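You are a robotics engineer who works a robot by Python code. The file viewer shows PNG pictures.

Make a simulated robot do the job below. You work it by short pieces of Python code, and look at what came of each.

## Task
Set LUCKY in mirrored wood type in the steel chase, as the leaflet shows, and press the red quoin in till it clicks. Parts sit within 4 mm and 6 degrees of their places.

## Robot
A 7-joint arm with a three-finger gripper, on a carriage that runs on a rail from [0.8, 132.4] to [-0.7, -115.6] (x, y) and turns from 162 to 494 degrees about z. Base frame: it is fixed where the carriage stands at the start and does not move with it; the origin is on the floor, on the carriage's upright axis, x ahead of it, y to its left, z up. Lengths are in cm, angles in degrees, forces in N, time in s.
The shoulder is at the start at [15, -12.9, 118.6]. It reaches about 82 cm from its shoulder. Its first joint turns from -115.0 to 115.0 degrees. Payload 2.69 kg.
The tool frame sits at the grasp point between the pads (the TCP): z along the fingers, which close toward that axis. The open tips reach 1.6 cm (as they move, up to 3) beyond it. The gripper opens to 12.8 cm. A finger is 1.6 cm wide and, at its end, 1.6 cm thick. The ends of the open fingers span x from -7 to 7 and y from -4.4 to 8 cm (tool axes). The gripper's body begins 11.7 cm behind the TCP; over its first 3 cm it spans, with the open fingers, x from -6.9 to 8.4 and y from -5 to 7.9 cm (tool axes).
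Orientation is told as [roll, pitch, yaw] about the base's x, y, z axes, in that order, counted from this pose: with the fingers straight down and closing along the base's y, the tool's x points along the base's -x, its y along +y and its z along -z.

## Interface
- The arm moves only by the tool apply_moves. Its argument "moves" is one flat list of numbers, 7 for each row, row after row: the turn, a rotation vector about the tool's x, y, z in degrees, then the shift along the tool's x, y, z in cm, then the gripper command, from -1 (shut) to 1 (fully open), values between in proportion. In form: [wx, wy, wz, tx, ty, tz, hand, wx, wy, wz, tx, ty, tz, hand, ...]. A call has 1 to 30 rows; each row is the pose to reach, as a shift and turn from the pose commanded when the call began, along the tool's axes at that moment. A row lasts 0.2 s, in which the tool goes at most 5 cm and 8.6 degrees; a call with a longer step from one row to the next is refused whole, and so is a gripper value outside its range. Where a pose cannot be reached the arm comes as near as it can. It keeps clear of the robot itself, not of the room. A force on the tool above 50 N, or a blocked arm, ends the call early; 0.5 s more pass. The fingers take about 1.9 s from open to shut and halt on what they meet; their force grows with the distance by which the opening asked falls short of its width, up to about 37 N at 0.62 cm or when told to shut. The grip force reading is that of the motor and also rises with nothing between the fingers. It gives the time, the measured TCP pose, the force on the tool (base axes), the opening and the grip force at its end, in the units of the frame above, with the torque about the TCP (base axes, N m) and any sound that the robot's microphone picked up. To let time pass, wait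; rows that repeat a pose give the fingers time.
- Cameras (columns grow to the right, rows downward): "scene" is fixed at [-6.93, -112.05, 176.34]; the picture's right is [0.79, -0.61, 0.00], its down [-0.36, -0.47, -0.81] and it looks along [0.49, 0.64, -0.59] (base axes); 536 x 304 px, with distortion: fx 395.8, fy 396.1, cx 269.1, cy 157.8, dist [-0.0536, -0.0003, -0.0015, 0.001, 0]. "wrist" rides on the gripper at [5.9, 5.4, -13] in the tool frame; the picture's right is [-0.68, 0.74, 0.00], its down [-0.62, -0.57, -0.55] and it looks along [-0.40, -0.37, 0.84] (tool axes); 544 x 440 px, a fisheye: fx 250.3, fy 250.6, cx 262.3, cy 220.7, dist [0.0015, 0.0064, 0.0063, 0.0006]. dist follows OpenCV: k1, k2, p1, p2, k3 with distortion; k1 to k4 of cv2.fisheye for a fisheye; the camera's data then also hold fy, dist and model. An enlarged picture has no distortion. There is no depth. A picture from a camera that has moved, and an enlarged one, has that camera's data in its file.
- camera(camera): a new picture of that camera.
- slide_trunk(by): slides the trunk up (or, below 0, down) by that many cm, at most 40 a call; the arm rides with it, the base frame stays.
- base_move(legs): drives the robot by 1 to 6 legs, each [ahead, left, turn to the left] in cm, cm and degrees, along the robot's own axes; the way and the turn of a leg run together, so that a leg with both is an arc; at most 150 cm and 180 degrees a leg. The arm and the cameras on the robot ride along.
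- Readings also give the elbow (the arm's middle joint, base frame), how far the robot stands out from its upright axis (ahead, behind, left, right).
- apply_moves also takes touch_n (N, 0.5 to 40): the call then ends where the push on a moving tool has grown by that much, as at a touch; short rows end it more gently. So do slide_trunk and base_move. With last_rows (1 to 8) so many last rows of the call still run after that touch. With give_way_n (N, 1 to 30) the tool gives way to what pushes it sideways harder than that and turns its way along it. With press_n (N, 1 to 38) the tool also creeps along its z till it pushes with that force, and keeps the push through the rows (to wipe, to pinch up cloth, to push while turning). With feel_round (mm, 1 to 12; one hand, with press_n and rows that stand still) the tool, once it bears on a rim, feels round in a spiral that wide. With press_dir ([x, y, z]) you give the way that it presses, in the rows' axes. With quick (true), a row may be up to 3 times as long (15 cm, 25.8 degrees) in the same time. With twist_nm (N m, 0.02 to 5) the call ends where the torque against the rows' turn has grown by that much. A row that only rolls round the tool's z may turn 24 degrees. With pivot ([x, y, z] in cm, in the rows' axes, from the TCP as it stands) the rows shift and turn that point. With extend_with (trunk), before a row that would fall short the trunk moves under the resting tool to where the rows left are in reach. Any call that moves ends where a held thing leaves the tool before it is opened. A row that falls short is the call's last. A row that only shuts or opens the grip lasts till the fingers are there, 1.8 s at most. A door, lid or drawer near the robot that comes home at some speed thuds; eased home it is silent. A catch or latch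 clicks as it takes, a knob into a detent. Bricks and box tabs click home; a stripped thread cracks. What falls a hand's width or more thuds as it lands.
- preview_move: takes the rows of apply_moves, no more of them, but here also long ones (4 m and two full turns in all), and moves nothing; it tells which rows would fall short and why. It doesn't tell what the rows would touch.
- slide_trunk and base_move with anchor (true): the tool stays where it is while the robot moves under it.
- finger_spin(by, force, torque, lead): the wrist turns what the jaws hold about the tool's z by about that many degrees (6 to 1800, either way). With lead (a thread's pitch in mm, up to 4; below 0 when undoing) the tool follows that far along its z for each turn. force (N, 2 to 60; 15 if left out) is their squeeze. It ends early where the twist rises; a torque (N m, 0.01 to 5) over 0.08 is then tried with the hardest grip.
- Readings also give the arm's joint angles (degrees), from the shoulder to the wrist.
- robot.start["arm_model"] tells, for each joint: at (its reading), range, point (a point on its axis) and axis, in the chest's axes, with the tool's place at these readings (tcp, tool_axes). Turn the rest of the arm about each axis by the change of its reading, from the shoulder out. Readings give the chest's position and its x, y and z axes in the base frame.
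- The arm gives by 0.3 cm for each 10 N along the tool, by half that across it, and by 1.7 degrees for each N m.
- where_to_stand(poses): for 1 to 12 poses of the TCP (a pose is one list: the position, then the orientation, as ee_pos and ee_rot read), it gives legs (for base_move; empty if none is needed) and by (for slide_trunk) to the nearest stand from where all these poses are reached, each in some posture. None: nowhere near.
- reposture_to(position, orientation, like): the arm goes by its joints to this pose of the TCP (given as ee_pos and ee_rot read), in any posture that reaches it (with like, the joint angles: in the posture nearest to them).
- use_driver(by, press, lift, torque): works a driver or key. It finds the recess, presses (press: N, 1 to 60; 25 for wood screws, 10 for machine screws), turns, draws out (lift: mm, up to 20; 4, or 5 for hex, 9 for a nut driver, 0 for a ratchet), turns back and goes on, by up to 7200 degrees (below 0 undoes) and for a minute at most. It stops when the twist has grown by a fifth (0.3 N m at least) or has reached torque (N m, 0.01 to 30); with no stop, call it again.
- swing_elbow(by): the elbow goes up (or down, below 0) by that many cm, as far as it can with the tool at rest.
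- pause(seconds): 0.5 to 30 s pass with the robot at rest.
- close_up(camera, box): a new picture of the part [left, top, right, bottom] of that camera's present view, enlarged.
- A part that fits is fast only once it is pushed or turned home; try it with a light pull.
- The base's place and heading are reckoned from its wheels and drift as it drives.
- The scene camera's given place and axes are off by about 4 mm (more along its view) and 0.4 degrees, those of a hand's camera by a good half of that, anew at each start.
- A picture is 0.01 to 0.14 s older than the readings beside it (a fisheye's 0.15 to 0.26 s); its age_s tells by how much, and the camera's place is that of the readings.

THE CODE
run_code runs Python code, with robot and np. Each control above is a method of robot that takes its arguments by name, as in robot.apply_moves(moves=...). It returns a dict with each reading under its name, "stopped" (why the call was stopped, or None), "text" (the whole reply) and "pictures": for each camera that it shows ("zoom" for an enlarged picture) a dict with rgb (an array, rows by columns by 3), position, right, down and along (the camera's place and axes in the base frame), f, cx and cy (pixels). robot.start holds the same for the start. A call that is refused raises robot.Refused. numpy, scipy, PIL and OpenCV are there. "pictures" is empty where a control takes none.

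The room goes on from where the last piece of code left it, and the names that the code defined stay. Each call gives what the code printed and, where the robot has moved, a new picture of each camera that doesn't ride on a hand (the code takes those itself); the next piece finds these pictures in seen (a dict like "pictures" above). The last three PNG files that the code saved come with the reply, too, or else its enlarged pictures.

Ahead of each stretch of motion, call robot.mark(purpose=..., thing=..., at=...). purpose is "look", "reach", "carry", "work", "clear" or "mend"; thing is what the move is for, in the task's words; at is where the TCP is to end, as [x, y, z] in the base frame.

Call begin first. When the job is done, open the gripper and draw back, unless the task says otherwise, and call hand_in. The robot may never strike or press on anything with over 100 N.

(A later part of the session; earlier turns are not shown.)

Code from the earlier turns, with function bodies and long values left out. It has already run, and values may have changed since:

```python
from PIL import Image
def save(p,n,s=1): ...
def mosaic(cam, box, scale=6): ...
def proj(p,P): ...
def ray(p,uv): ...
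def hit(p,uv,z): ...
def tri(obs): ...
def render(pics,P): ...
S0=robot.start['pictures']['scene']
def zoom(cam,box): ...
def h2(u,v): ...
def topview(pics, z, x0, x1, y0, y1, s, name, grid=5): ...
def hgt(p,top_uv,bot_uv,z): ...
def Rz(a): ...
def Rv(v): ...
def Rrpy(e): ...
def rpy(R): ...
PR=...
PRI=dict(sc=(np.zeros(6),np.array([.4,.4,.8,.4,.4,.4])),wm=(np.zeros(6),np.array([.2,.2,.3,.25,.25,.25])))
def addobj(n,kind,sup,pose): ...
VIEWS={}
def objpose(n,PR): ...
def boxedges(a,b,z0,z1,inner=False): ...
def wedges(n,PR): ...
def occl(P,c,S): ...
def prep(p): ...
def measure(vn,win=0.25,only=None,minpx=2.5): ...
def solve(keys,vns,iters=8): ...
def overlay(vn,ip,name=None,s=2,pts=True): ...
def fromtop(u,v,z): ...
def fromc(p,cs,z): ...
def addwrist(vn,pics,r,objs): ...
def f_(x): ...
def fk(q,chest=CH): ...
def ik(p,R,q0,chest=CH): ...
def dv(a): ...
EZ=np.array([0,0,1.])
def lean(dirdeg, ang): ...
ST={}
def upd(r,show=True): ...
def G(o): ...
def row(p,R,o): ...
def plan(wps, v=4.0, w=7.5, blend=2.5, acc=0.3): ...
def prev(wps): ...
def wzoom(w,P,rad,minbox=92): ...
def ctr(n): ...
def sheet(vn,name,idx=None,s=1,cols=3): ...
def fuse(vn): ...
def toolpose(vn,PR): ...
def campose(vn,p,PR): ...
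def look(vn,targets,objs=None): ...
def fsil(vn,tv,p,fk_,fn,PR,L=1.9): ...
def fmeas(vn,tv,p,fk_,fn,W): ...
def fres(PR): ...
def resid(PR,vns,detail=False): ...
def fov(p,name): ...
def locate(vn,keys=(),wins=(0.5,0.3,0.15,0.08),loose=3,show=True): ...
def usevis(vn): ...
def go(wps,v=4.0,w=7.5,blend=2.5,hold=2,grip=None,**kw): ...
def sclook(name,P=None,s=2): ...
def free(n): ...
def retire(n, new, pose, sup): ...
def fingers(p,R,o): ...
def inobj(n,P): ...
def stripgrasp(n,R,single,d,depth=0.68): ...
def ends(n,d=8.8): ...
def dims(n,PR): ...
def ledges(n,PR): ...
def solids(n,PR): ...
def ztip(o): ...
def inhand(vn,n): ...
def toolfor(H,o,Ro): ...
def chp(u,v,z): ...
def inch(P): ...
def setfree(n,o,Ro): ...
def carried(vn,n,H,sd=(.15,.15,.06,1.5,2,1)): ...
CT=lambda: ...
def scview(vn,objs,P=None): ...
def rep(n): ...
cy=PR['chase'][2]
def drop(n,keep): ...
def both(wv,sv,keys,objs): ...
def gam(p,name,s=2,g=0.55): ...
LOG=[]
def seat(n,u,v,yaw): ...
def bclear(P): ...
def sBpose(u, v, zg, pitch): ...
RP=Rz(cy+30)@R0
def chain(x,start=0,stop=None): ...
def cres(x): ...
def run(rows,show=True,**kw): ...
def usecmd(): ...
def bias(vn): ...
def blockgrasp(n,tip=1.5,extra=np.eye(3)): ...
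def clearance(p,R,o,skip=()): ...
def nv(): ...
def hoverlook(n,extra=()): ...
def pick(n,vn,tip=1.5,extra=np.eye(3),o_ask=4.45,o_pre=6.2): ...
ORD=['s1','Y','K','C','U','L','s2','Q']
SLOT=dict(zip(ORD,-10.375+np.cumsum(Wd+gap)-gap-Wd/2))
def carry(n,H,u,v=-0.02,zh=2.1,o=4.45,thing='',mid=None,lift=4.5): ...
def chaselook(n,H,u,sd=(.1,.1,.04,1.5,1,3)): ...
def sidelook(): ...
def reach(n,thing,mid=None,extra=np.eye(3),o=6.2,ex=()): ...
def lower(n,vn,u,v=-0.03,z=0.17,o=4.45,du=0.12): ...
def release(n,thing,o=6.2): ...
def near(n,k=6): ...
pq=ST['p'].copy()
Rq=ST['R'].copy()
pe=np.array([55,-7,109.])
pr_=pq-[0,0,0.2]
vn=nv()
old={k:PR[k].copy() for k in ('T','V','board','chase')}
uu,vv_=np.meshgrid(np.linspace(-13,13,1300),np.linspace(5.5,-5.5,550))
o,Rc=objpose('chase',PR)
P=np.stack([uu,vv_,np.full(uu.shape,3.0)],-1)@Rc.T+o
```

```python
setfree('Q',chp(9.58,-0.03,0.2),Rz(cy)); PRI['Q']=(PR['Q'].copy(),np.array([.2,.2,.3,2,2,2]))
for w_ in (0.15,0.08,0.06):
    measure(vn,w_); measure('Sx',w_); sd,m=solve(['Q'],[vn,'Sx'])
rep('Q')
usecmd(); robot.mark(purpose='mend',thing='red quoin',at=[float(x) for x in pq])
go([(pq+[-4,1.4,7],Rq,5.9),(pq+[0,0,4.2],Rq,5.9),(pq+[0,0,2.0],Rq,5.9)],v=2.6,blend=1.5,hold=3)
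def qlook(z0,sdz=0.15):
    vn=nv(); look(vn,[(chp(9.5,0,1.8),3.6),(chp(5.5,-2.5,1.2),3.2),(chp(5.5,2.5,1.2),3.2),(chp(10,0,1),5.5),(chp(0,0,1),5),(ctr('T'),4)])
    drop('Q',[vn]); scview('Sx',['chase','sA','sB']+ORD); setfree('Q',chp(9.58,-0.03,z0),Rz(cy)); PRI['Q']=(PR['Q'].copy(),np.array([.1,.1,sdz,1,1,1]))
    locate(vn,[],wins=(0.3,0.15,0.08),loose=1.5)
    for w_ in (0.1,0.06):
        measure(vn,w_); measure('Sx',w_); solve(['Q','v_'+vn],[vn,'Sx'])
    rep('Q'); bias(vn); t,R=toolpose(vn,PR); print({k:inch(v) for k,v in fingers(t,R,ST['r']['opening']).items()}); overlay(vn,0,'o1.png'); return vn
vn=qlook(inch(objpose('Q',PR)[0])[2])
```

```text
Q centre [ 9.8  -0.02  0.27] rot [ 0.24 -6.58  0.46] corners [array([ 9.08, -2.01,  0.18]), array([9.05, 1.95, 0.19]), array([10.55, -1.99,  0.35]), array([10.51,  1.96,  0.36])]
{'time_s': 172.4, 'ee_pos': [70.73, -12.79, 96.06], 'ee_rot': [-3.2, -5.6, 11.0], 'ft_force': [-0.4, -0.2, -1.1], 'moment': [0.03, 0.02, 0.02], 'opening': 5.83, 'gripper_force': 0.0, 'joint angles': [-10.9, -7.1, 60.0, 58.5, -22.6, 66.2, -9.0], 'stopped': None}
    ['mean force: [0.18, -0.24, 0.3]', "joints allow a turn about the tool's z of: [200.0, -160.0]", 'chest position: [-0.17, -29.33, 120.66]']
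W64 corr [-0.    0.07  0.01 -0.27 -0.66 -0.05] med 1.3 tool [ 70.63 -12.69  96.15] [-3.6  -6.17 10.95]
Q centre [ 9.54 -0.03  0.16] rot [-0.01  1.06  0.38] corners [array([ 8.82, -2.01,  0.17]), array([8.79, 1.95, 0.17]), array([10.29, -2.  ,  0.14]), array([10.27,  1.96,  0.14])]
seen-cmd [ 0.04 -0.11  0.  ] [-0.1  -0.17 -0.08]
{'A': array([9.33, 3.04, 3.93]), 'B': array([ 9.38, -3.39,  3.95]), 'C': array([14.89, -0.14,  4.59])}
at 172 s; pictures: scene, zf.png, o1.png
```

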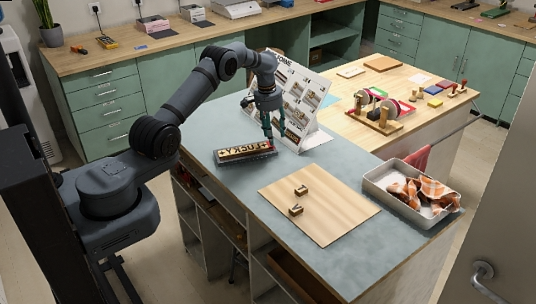

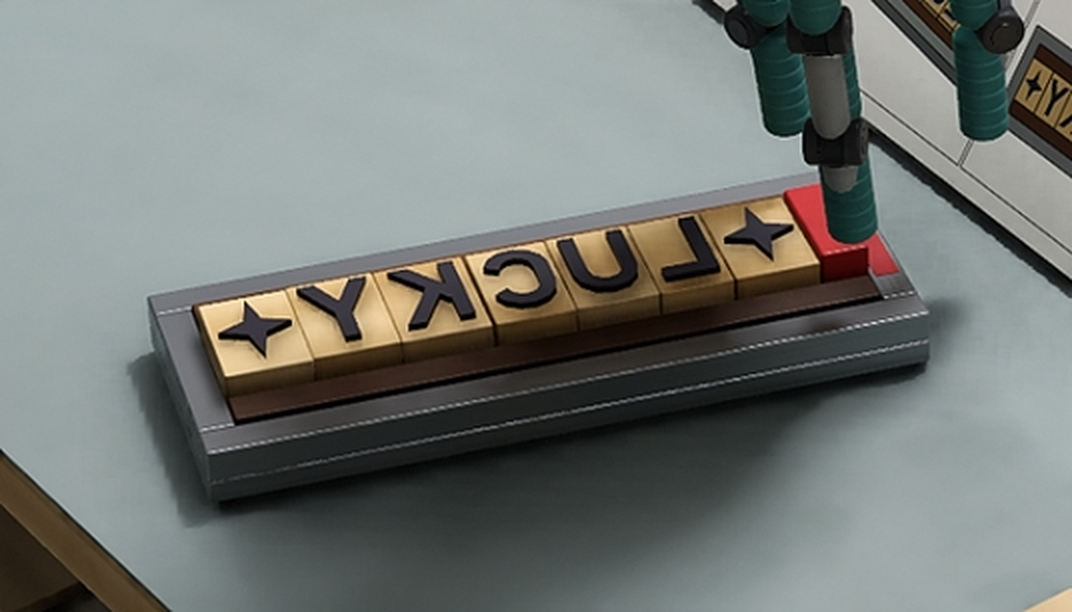

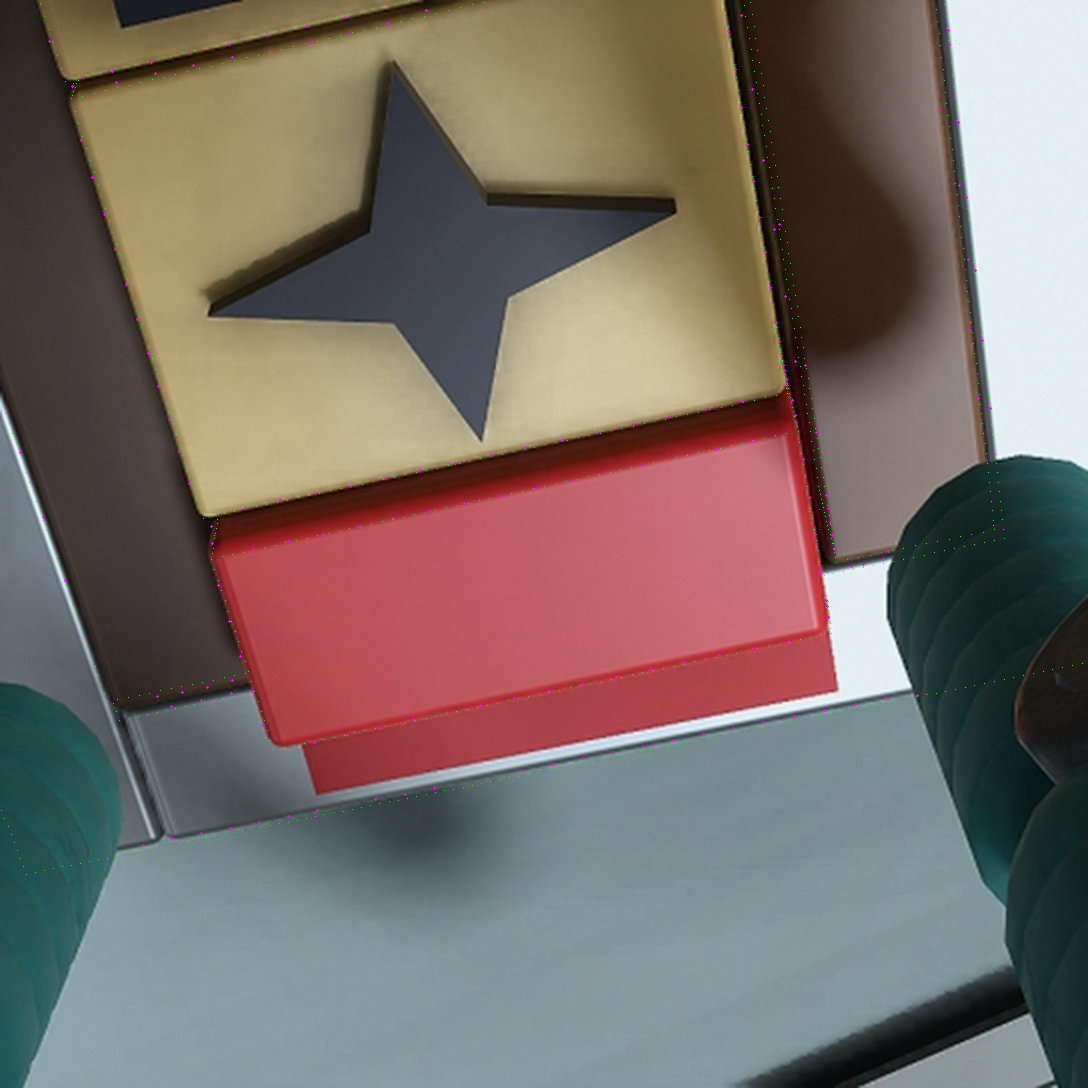

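```python
usecmd(); pq2=pq+0.10*dv(cy+90)-0.05*EZ
go([(pq2,Rq,5.9)],v=1.2,grip=4.35,hold=1)
vn=qlook(0.18); H=inhand(vn,'Q')
assert ST['r']['gripper_force']>8
usecmd(); go([(pq2+[0,0,2.3],Rq,4.35)],v=0.6,hold=3,touch_n=5)
vn=chaselook('Q',H,9.5,(.1,.1,.1,1,1,2))
```

```text
{'time_s': 174.8, 'ee_pos': [70.61, -12.62, 94.05], 'ee_rot': [-3.2, -5.6, 11.1], 'ft_force': [-0.9, 0.9, 0.0], 'moment': [0.0, 0.01, 0.01], 'opening': 4.79, 'gripper_force': 21.2, 'joint angles': [-11.0, -7.2, 62.2, 59.1, -21.7, 62.9, -7.5], 'stopped': None}
    ['mean force: [-0.13, 0.21, 0.09]', "joints allow a turn about the tool's z of: [190.0, -160.0]", 'chest position: [-0.18, -29.33, 120.66]']
W65 corr [-0.    0.13  0.01 -0.32 -0.49 -0.07] med 1.26 tool [ 70.62 -12.5   94.03] [-3.58 -5.99 11.  ]
Q centre [ 9.56 -0.03  0.14] rot [-0.11  1.41  0.18] corners [array([ 8.82, -2.01,  0.16]), array([8.81, 1.95, 0.15]), array([10.3 , -2.  ,  0.13]), array([10.29,  1.96,  0.12])]
seen-cmd [-0.03 -0.02 -0.04] [-0.07 -0.1  -0.03]
{'A': array([9.5 , 2.76, 1.86]), 'B': array([ 9.54, -2.77,  1.88]), 'C': array([14.28,  0.03,  2.43])}
{'time_s': 177.0, 'ee_pos': [70.68, -12.59, 96.16], 'ee_rot': [-3.2, -5.6, 11.1], 'ft_force': [0.2, 0.0, -1.2], 'moment': [0.03, 0.01, 0.01], 'opening': 4.79, 'gripper_force': 21.5, 'joint angles': [-11.0, -7.1, 59.9, 58.4, -22.7, 66.4, -8.9], 'stopped': None}
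    ['mean force: [0.04, -0.21, -0.15]', "joints allow a turn about the tool's z of: [200.0, -160.0]", 'chest position: [-0.18, -29.33, 120.66]']
W66 corr [ 0.08  0.03 -0.08 -0.25  0.13 -0.07] med 0.7 tool [ 70.71 -12.53  96.14] [-3.45 -5.39 10.96]
   Q [ 69.51 -12.12  91.37 -19.91  -0.31   1.97] [0.01 0.01 0.02 0.19 0.28 0.18]
seen-cmd [ 0.03 -0.04 -0.19] [-0.12  0.18 -0.05]
Q centre [ 9.56 -0.01  2.36] rot [-0.32  1.97 -0.3 ] corners [array([ 8.81, -1.98,  2.39]), array([8.83, 1.97, 2.37]), array([10.29, -1.99,  2.34]), array([10.31,  1.97,  2.32])]
{'A': array([9.55, 2.75, 4.01]), 'B': array([ 9.59, -2.78,  4.04]), 'C': array([14.33,  0.02,  4.56])}
at 177 s; pictures: scene, o1.png, zf.png
```

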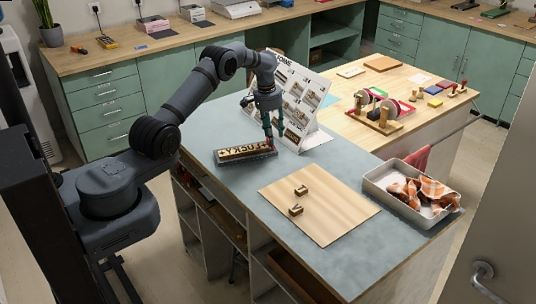

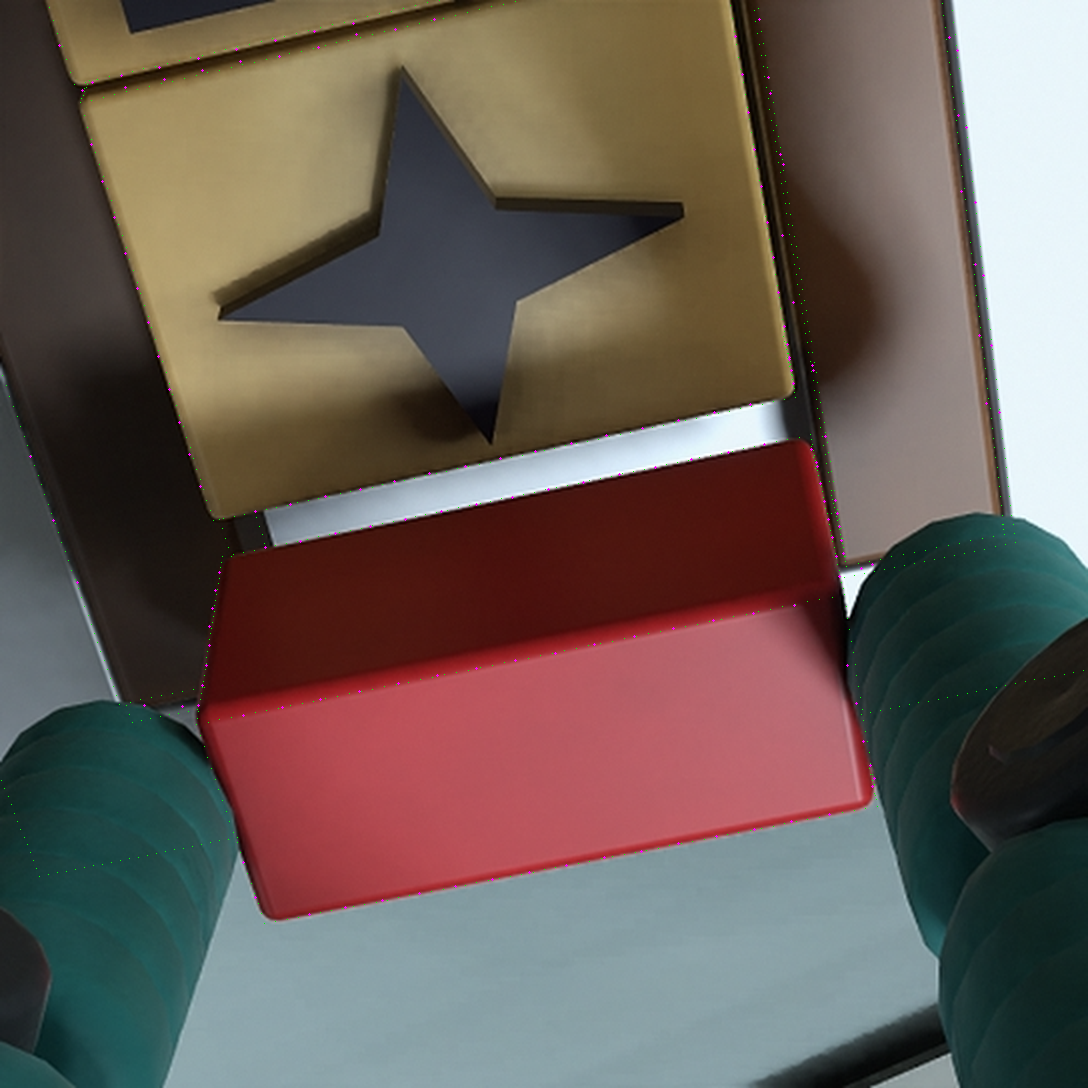

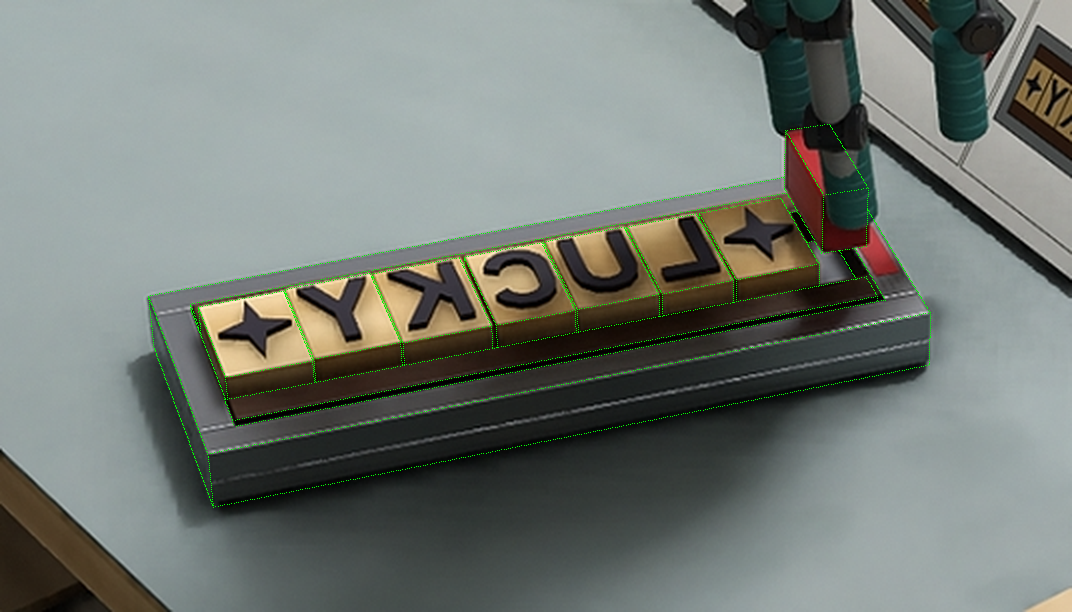

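```python
usecmd(); Hq=inhand(vn,'Q')
Qr=Rv(dv(cy+90)*-1.3); bot=pq2+Rq@Hq[0]; Rq3=Qr@Rq; pq3=bot+0.02*dv(cy)-Rq3@Hq[0]
robot.mark(purpose='work',thing='red quoin',at=[float(x) for x in pq3-[0,0,0.25]])
go([(pq3+[0,0,2.0],Rq3,4.35),(pq3+[0,0,0.1],Rq3,4.35)],v=0.4,blend=0.15,hold=0,touch_n=5)
assert not ST['r']['stopped'] and ST['r']['ft_force'][2]<4
r=run([row(pq3-[0,0,d],Rq3,4.35) for d in (0.05,0.2,0.35,0.5,0.62,0.75,0.75,0.75,0.75)],touch_n=24)
ST['w']=robot.camera(camera='wrist')['pictures']['wrist']; gam(wzoom(ST['w'],chp(9.5,0,1.8),3.6),'o1.png',2,0.8); zsnap=sclook('zf.png',chp(0,0,1))
```

```text
{'time_s': 178.9, 'ee_pos': [70.55, -12.58, 94.01], 'ee_rot': [-3.8, -6.9, 11.1], 'ft_force': [0.0, 0.4, -1.5], 'moment': [0.0, 0.03, -0.01], 'opening': 4.79, 'gripper_force': 21.1, 'joint angles': [-10.9, -7.8, 60.4, 63.1, -21.8, 58.9, -4.8], 'stopped': None}
    ["joints allow a turn about the tool's z of: [190.0, -170.0]", 'chest position: [-0.21, -29.33, 120.65]']
{'time_s': 180.8, 'ee_pos': [70.46, -12.61, 93.9], 'ee_rot': [-3.8, -6.7, 11.0], 'ft_force': [-1.3, -1.1, 11.4], 'moment': [-0.05, 0.23, 0.05], 'opening': 4.79, 'gripper_force': 21.0, 'joint angles': [-11.1, -7.6, 61.3, 61.8, -21.9, 59.5, -5.0], 'stopped': None}
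    ['mean force: [-1.48, -1.33, 11.65]', "joints allow a turn about the tool's z of: [190.0, -170.0]", 'chest position: [-0.31, -29.46, 120.7]', 'heard: snap']
CMD differs from reading [ 0.13  0.16 -0.59]
at 181 s; pictures: scene, o1.png, zf.png
```

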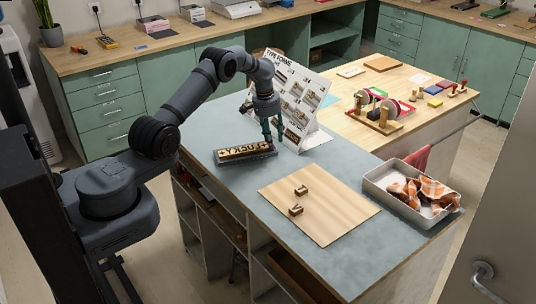

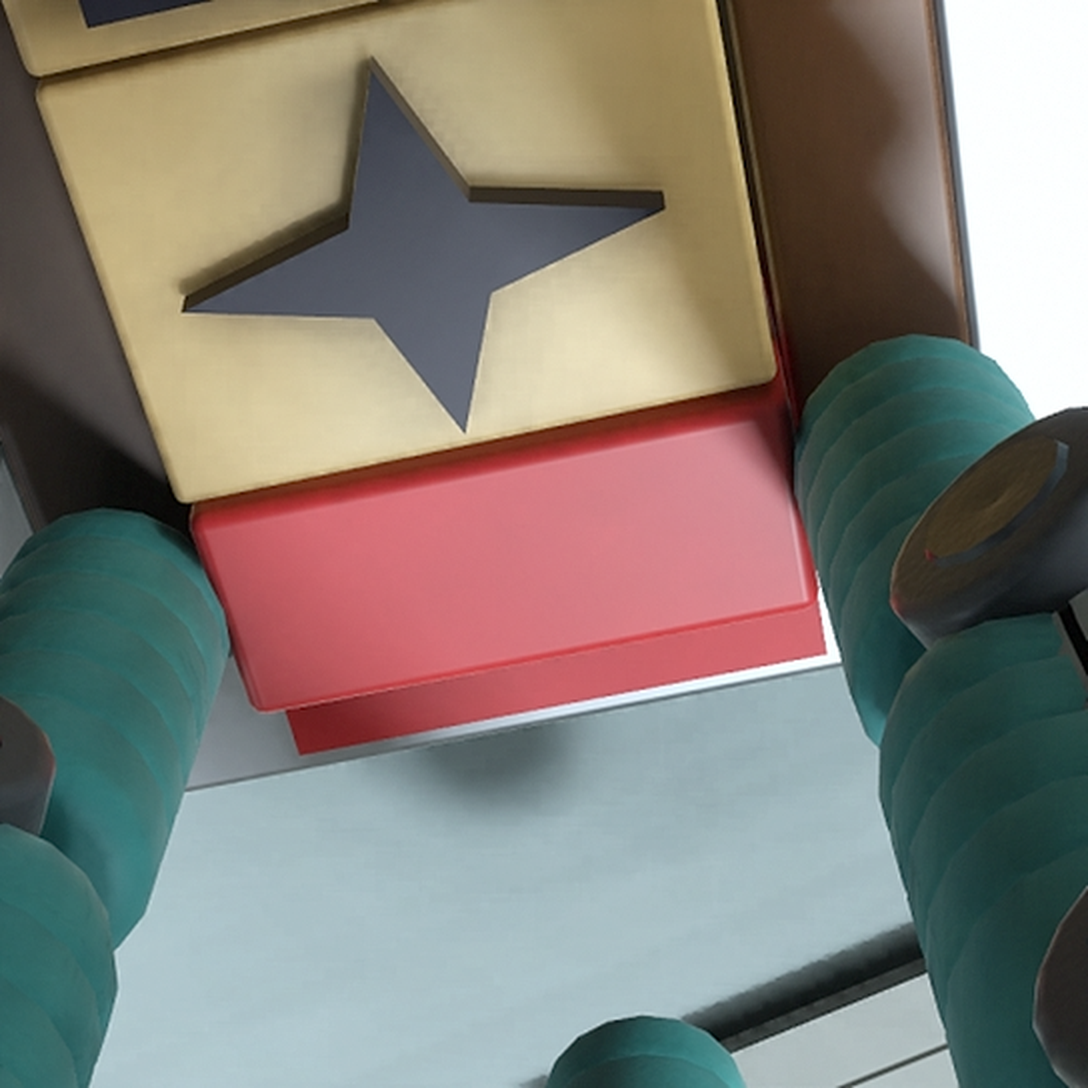

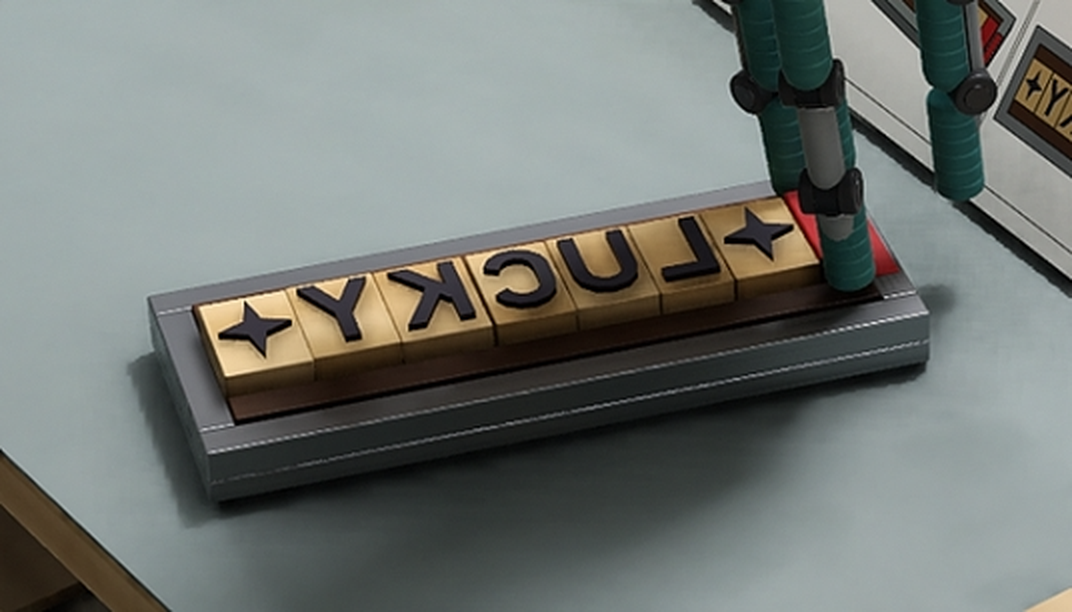

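```python
usecmd(); side=np.array([-0.02,-0.04,0])
r=run([row(pq3+side-[0,0,d],Rq3,4.35) for d in (0.55,0.35,0.18,0.07,0.07,0.07,0.07,0.07)])
```

```text
{'time_s': 182.5, 'ee_pos': [70.46, -12.61, 93.9], 'ee_rot': [-3.8, -6.8, 11.0], 'ft_force': [-0.5, 0.5, 0.2], 'moment': [0.0, 0.01, -0.01], 'opening': 4.79, 'gripper_force': 21.4, 'joint angles': [-10.9, -7.8, 60.7, 62.8, -21.8, 58.9, -4.7], 'stopped': None}
    ['mean force: [0.05, 0.34, -0.11]', "joints allow a turn about the tool's z of: [190.0, -170.0]", 'chest position: [-0.07, -29.27, 120.71]']
at 183 s; pictures: scene
```

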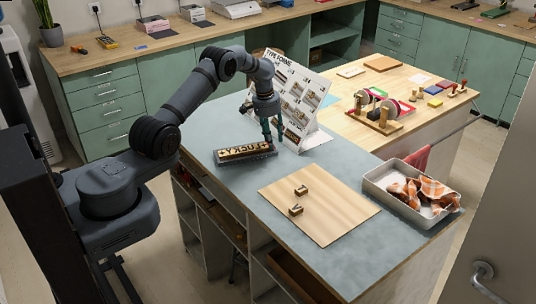

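```python
usecmd()
r=run([row(pq3+side-[0,0,0.01],Rq3,4.35)]*4)
pr_=pq3+side-[0,0,0.16]
r=run([row(pr_,Rq3,4.35)]*2)
if 'heard' not in r['text'] and 'heard' not in LOG[-2][3]['text']:
    robot.mark(purpose='clear',thing='red quoin',at=[float(x) for x in pe])
    r=run([row(pr_,Rq3,5.9)]*3)
ST['w']=robot.camera(camera='wrist')['pictures']['wrist']; gam(wzoom(ST['w'],chp(9.5,0,1.8),3.6),'o1.png',2,0.8); sclook('zf.png',chp(0,0,1));
```

```text
{'time_s': 183.4, 'ee_pos': [70.46, -12.61, 93.9], 'ee_rot': [-3.8, -6.8, 11.0], 'ft_force': [-0.5, 0.1, -2.4], 'moment': [-0.01, -0.01, 0.0], 'opening': 4.79, 'gripper_force': 21.2, 'joint angles': [-10.9, -7.8, 60.7, 62.9, -21.8, 58.9, -4.7], 'stopped': None}
    ['mean force: [-0.18, 0.34, -2.18]', "joints allow a turn about the tool's z of: [190.0, -170.0]", 'chest position: [-0.05, -29.26, 120.7]']
{'time_s': 183.9, 'ee_pos': [70.45, -12.61, 93.9], 'ee_rot': [-3.8, -6.8, 11.0], 'ft_force': [-0.9, -0.3, 2.0], 'moment': [-0.03, 0.03, 0.02], 'opening': 4.79, 'gripper_force': 20.7, 'joint angles': [-11.0, -7.8, 60.8, 62.7, -21.8, 58.9, -4.7], 'stopped': None}
    ["joints allow a turn about the tool's z of: [190.0, -170.0]", 'chest position: [-0.11, -29.28, 120.72]']
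{'time_s': 185.1, 'ee_pos': [70.58, -12.46, 93.72], 'ee_rot': [-3.8, -6.8, 11.0], 'ft_force': [0.1, 0.3, 0.2], 'moment': [0.0, 0.0, 0.02], 'opening': 5.89, 'gripper_force': 0.0, 'joint angles': [-10.9, -7.8, 60.8, 62.8, -21.8, 58.8, -4.6], 'stopped': None}
    ['mean force: [0.09, 0.21, 0.39]', "joints allow a turn about the tool's z of: [190.0, -170.0]", 'chest position: [-0.08, -29.27, 120.71]']
at 185 s; pictures: scene, o1.png, zf.png
```

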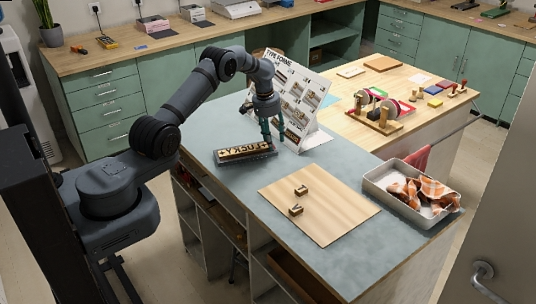

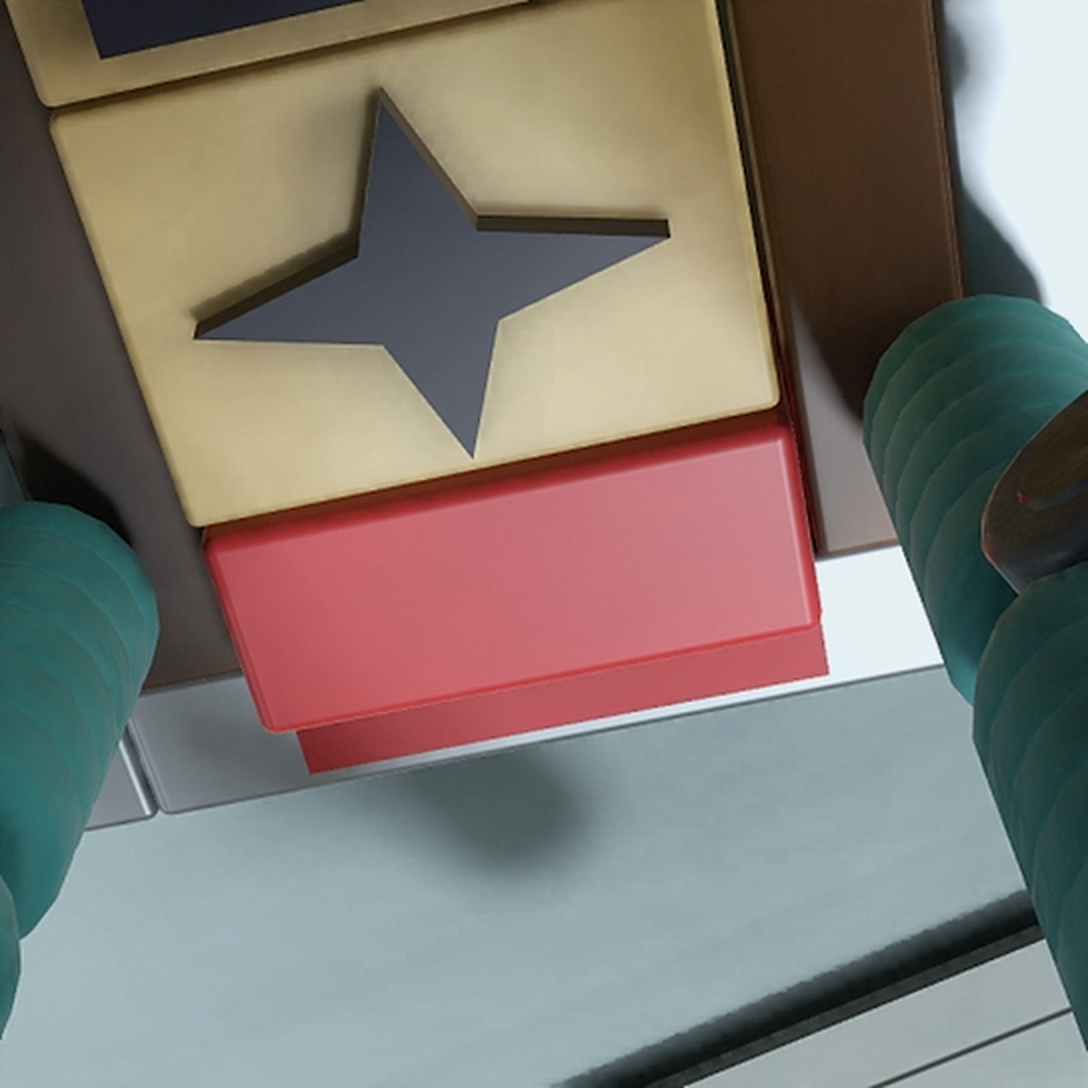

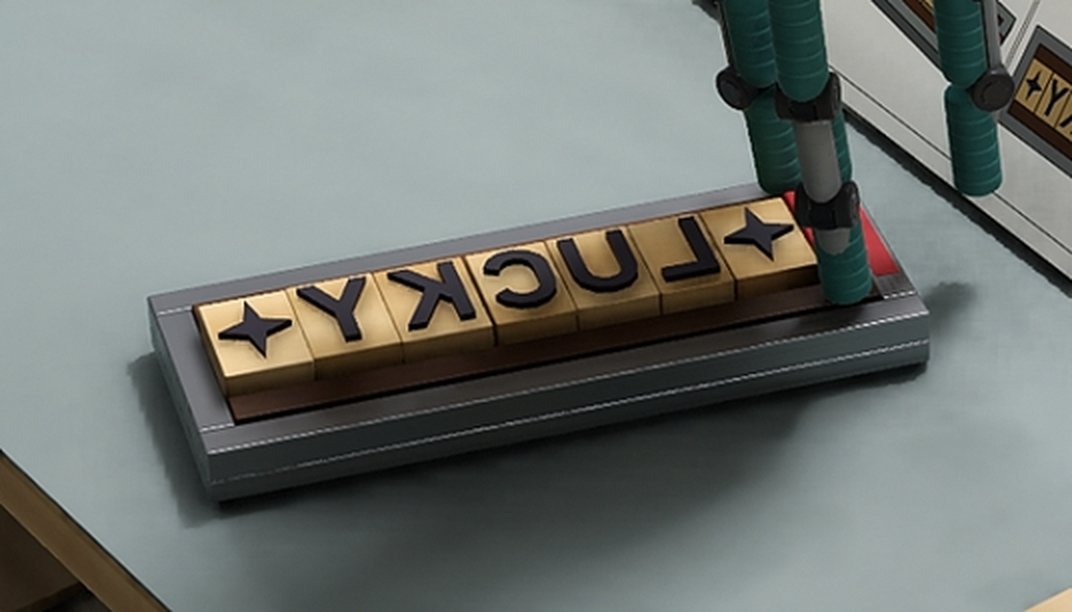

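```python
usecmd()
go([(pr_+[-0.4,0.15,5],Rq3,5.9),(pe,RP,12.8)],hold=3)
seat('Q',9.63,0,cy)
vn=nv(); look(vn,[(chp(u,0,1.5),4.5) for u in (-9,-4.5,0,4.5,9)]+[(ctr('T'),4)])
scview('Sx',['chase','sA','sB']+ORD)
locate(vn,[],wins=(0.5,0.3,0.15,0.08))
for k in ORD[:-1]+['sA','sB']: PRI[k]=(PR[k].copy(),np.array([.15,.15,1]))
free('Q'); PRI['Q']=(PR['Q'].copy(),np.array([.1,.1,.2,1,.3,.3]))
for w_ in (0.1,0.06):
    measure(vn,w_); measure('Sx',w_); sd,m=solve(ORD+['sA','sB','v_'+vn],[vn,'Sx'])
for k in ORD[:-1]: print(k,inch(objpose(k,PR)[0]),'off',round(inch(objpose(k,PR)[0])[0]-SLOT[k],2),'yaw',round(PR[k][2]-cy,2))
rep('Q');rep('sA');rep('sB')
Image.fromarray(render([campose(vn,p,PR) for p in VIEWS[vn]['pics'][:5]],P)).save('final_top.png'); sclook('final_scene.png',chp(0,0,1))
print([(l[3]['time_s'],[x for x in l[3]['text'].split('\n') if 'heard' in x]) for l in LOG if 'heard' in l[3]['text']])
a=robot.camera(camera='scene')['pictures']['scene']; Image.fromarray(np.vstack([S0['rgb'],a['rgb']])).resize((1072,1216),Image.LANCZOS).save('cmp.png')
```

```text
{'time_s': 187.6, 'ee_pos': [55.01, -7.01, 109.02], 'ee_rot': [0.1, -0.1, 10.7], 'ft_force': [-0.4, -0.1, 0.0], 'moment': [-0.01, -0.01, 0.01], 'opening': 12.82, 'gripper_force': 0.0, 'joint angles': [-14.2, -14.9, 27.3, 89.8, -20.5, 73.9, -2.5], 'stopped': None}
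    ['mean force: [-0.41, 0.28, 0.29]', "joints allow a turn about the tool's z of: [190.0, -170.0]", 'chest position: [-0.07, -29.27, 120.71]']
W67 corr [-0.11  0.07 -0.12 -0.16 -0.42 -0.1 ] med 0.67 tool [ 54.91  -6.92 108.91] [-0.12 -0.52 10.55]
s1 [-9.07 -0.02  0.  ] off -0.06 yaw -0.06
Y [-6.26  0.05  0.  ] off -0.08 yaw -0.06
K [-3.4  -0.01  0.  ] off -0.12 yaw 0.0
C [-0.55 -0.03  0.  ] off -0.06 yaw -0.21
U [ 2.13 -0.03  0.  ] off -0.08 yaw -0.34
L [ 4.7  -0.06  0.  ] off -0.09 yaw -0.08
s2 [ 7.34 -0.06  0.  ] off -0.08 yaw -0.01
Q centre [ 9.57 -0.03  0.01] rot [-0.03  0.16  0.63] corners [array([ 8.85, -2.02,  0.01]), array([8.81, 1.94, 0.01]), array([10.33, -2.  ,  0.  ]), array([10.28,  1.96,  0.  ])]
sA centre [-0.16 -2.71  0.  ] rot [  0.     0.   179.86] corners [array([10.23, -2.17,  0.  ]), array([10.22, -3.3 ,  0.  ]), array([-10.55,  -2.12,   0.  ]), array([-10.55,  -3.25,   0.  ])]
sB centre [-0.07  2.68  0.  ] rot [ 0.    0.   -0.16] corners [array([-10.45,   2.14,   0.  ]), array([-10.45,   3.27,   0.  ]), array([10.32,  2.08,  0.  ]), array([10.32,  3.21,  0.  ])]
[(162.9, ['heard: snap']), (167.0, ['heard: pop']), (180.8, ['heard: snap'])]
at 188 s; pictures: scene, final_top.png, final_scene.png, cmp.png
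```

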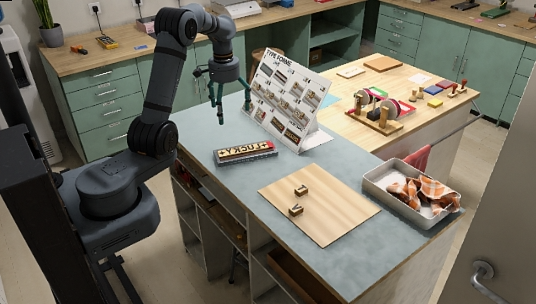

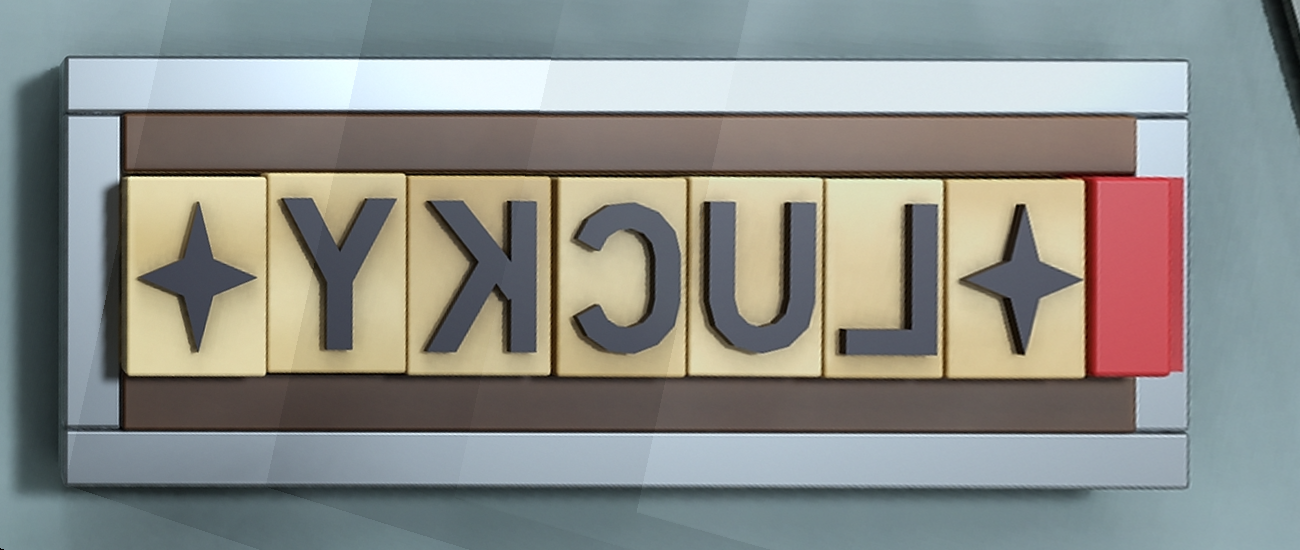

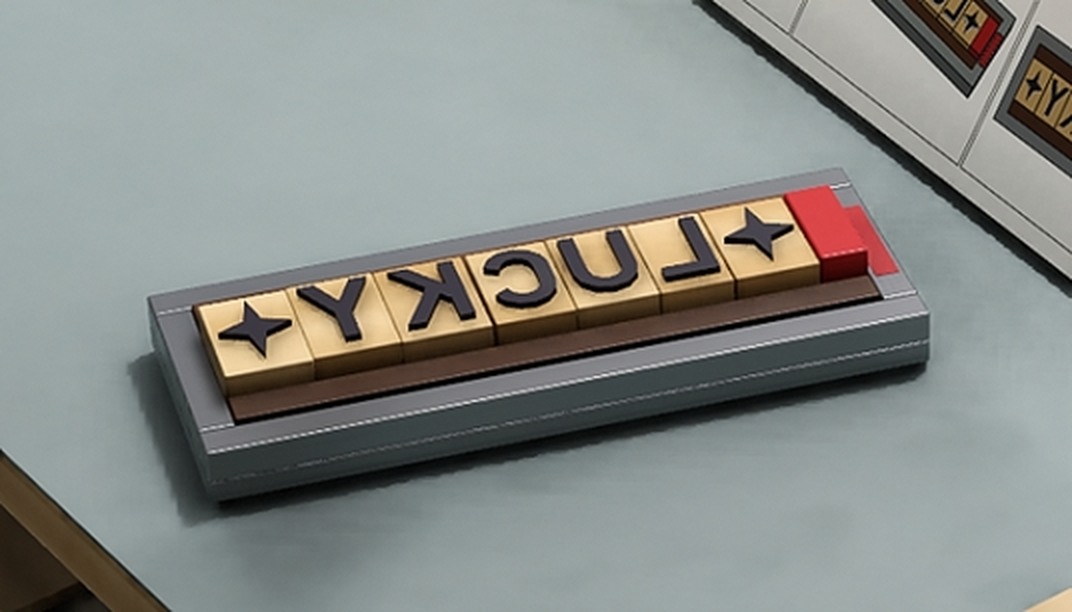

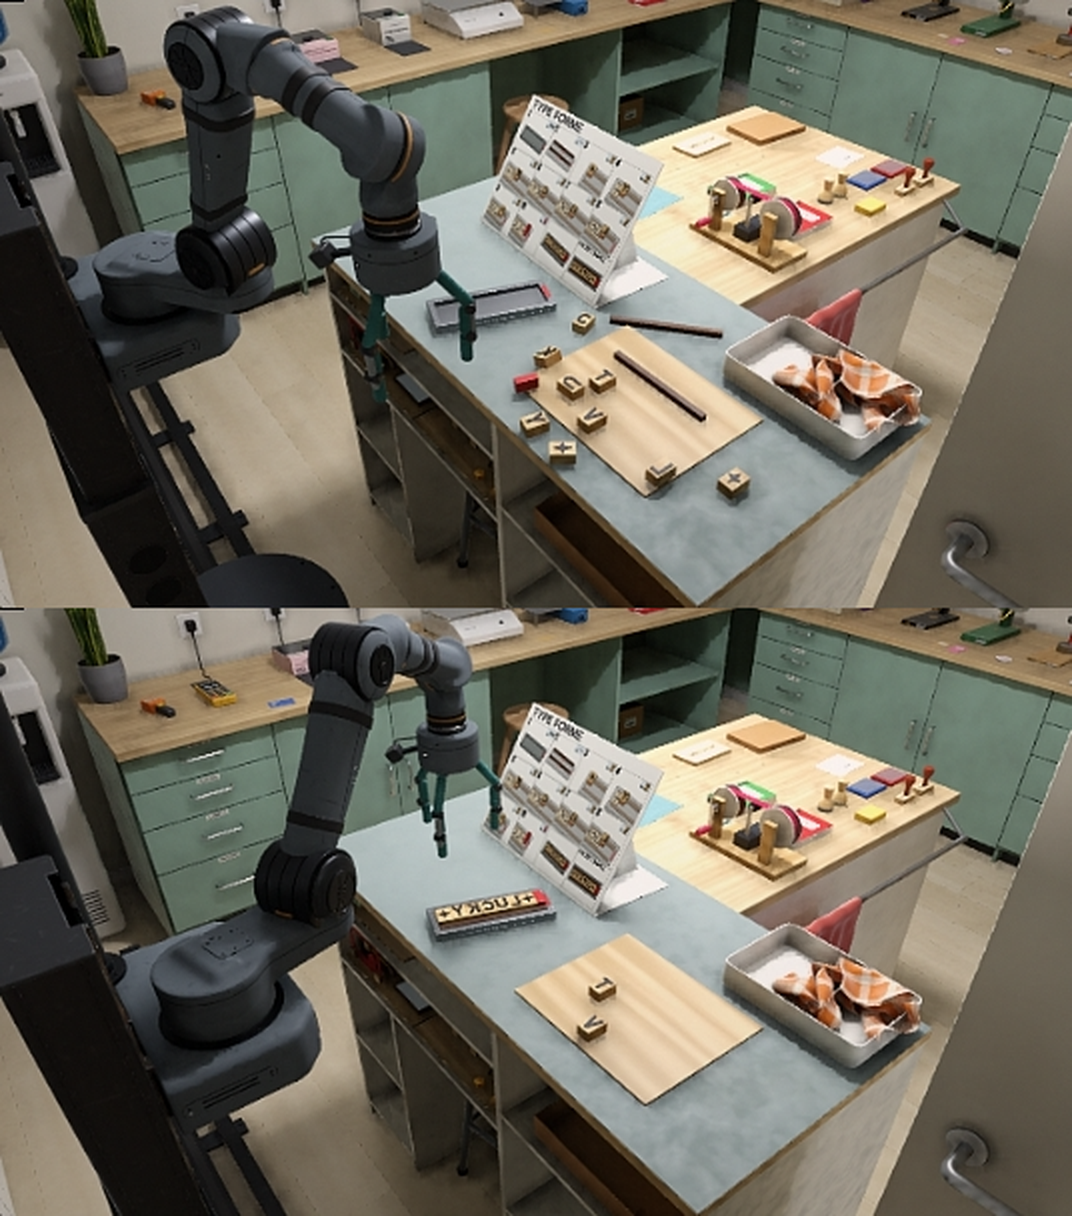

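Request:
hand_in()

```text
Handed in.
```

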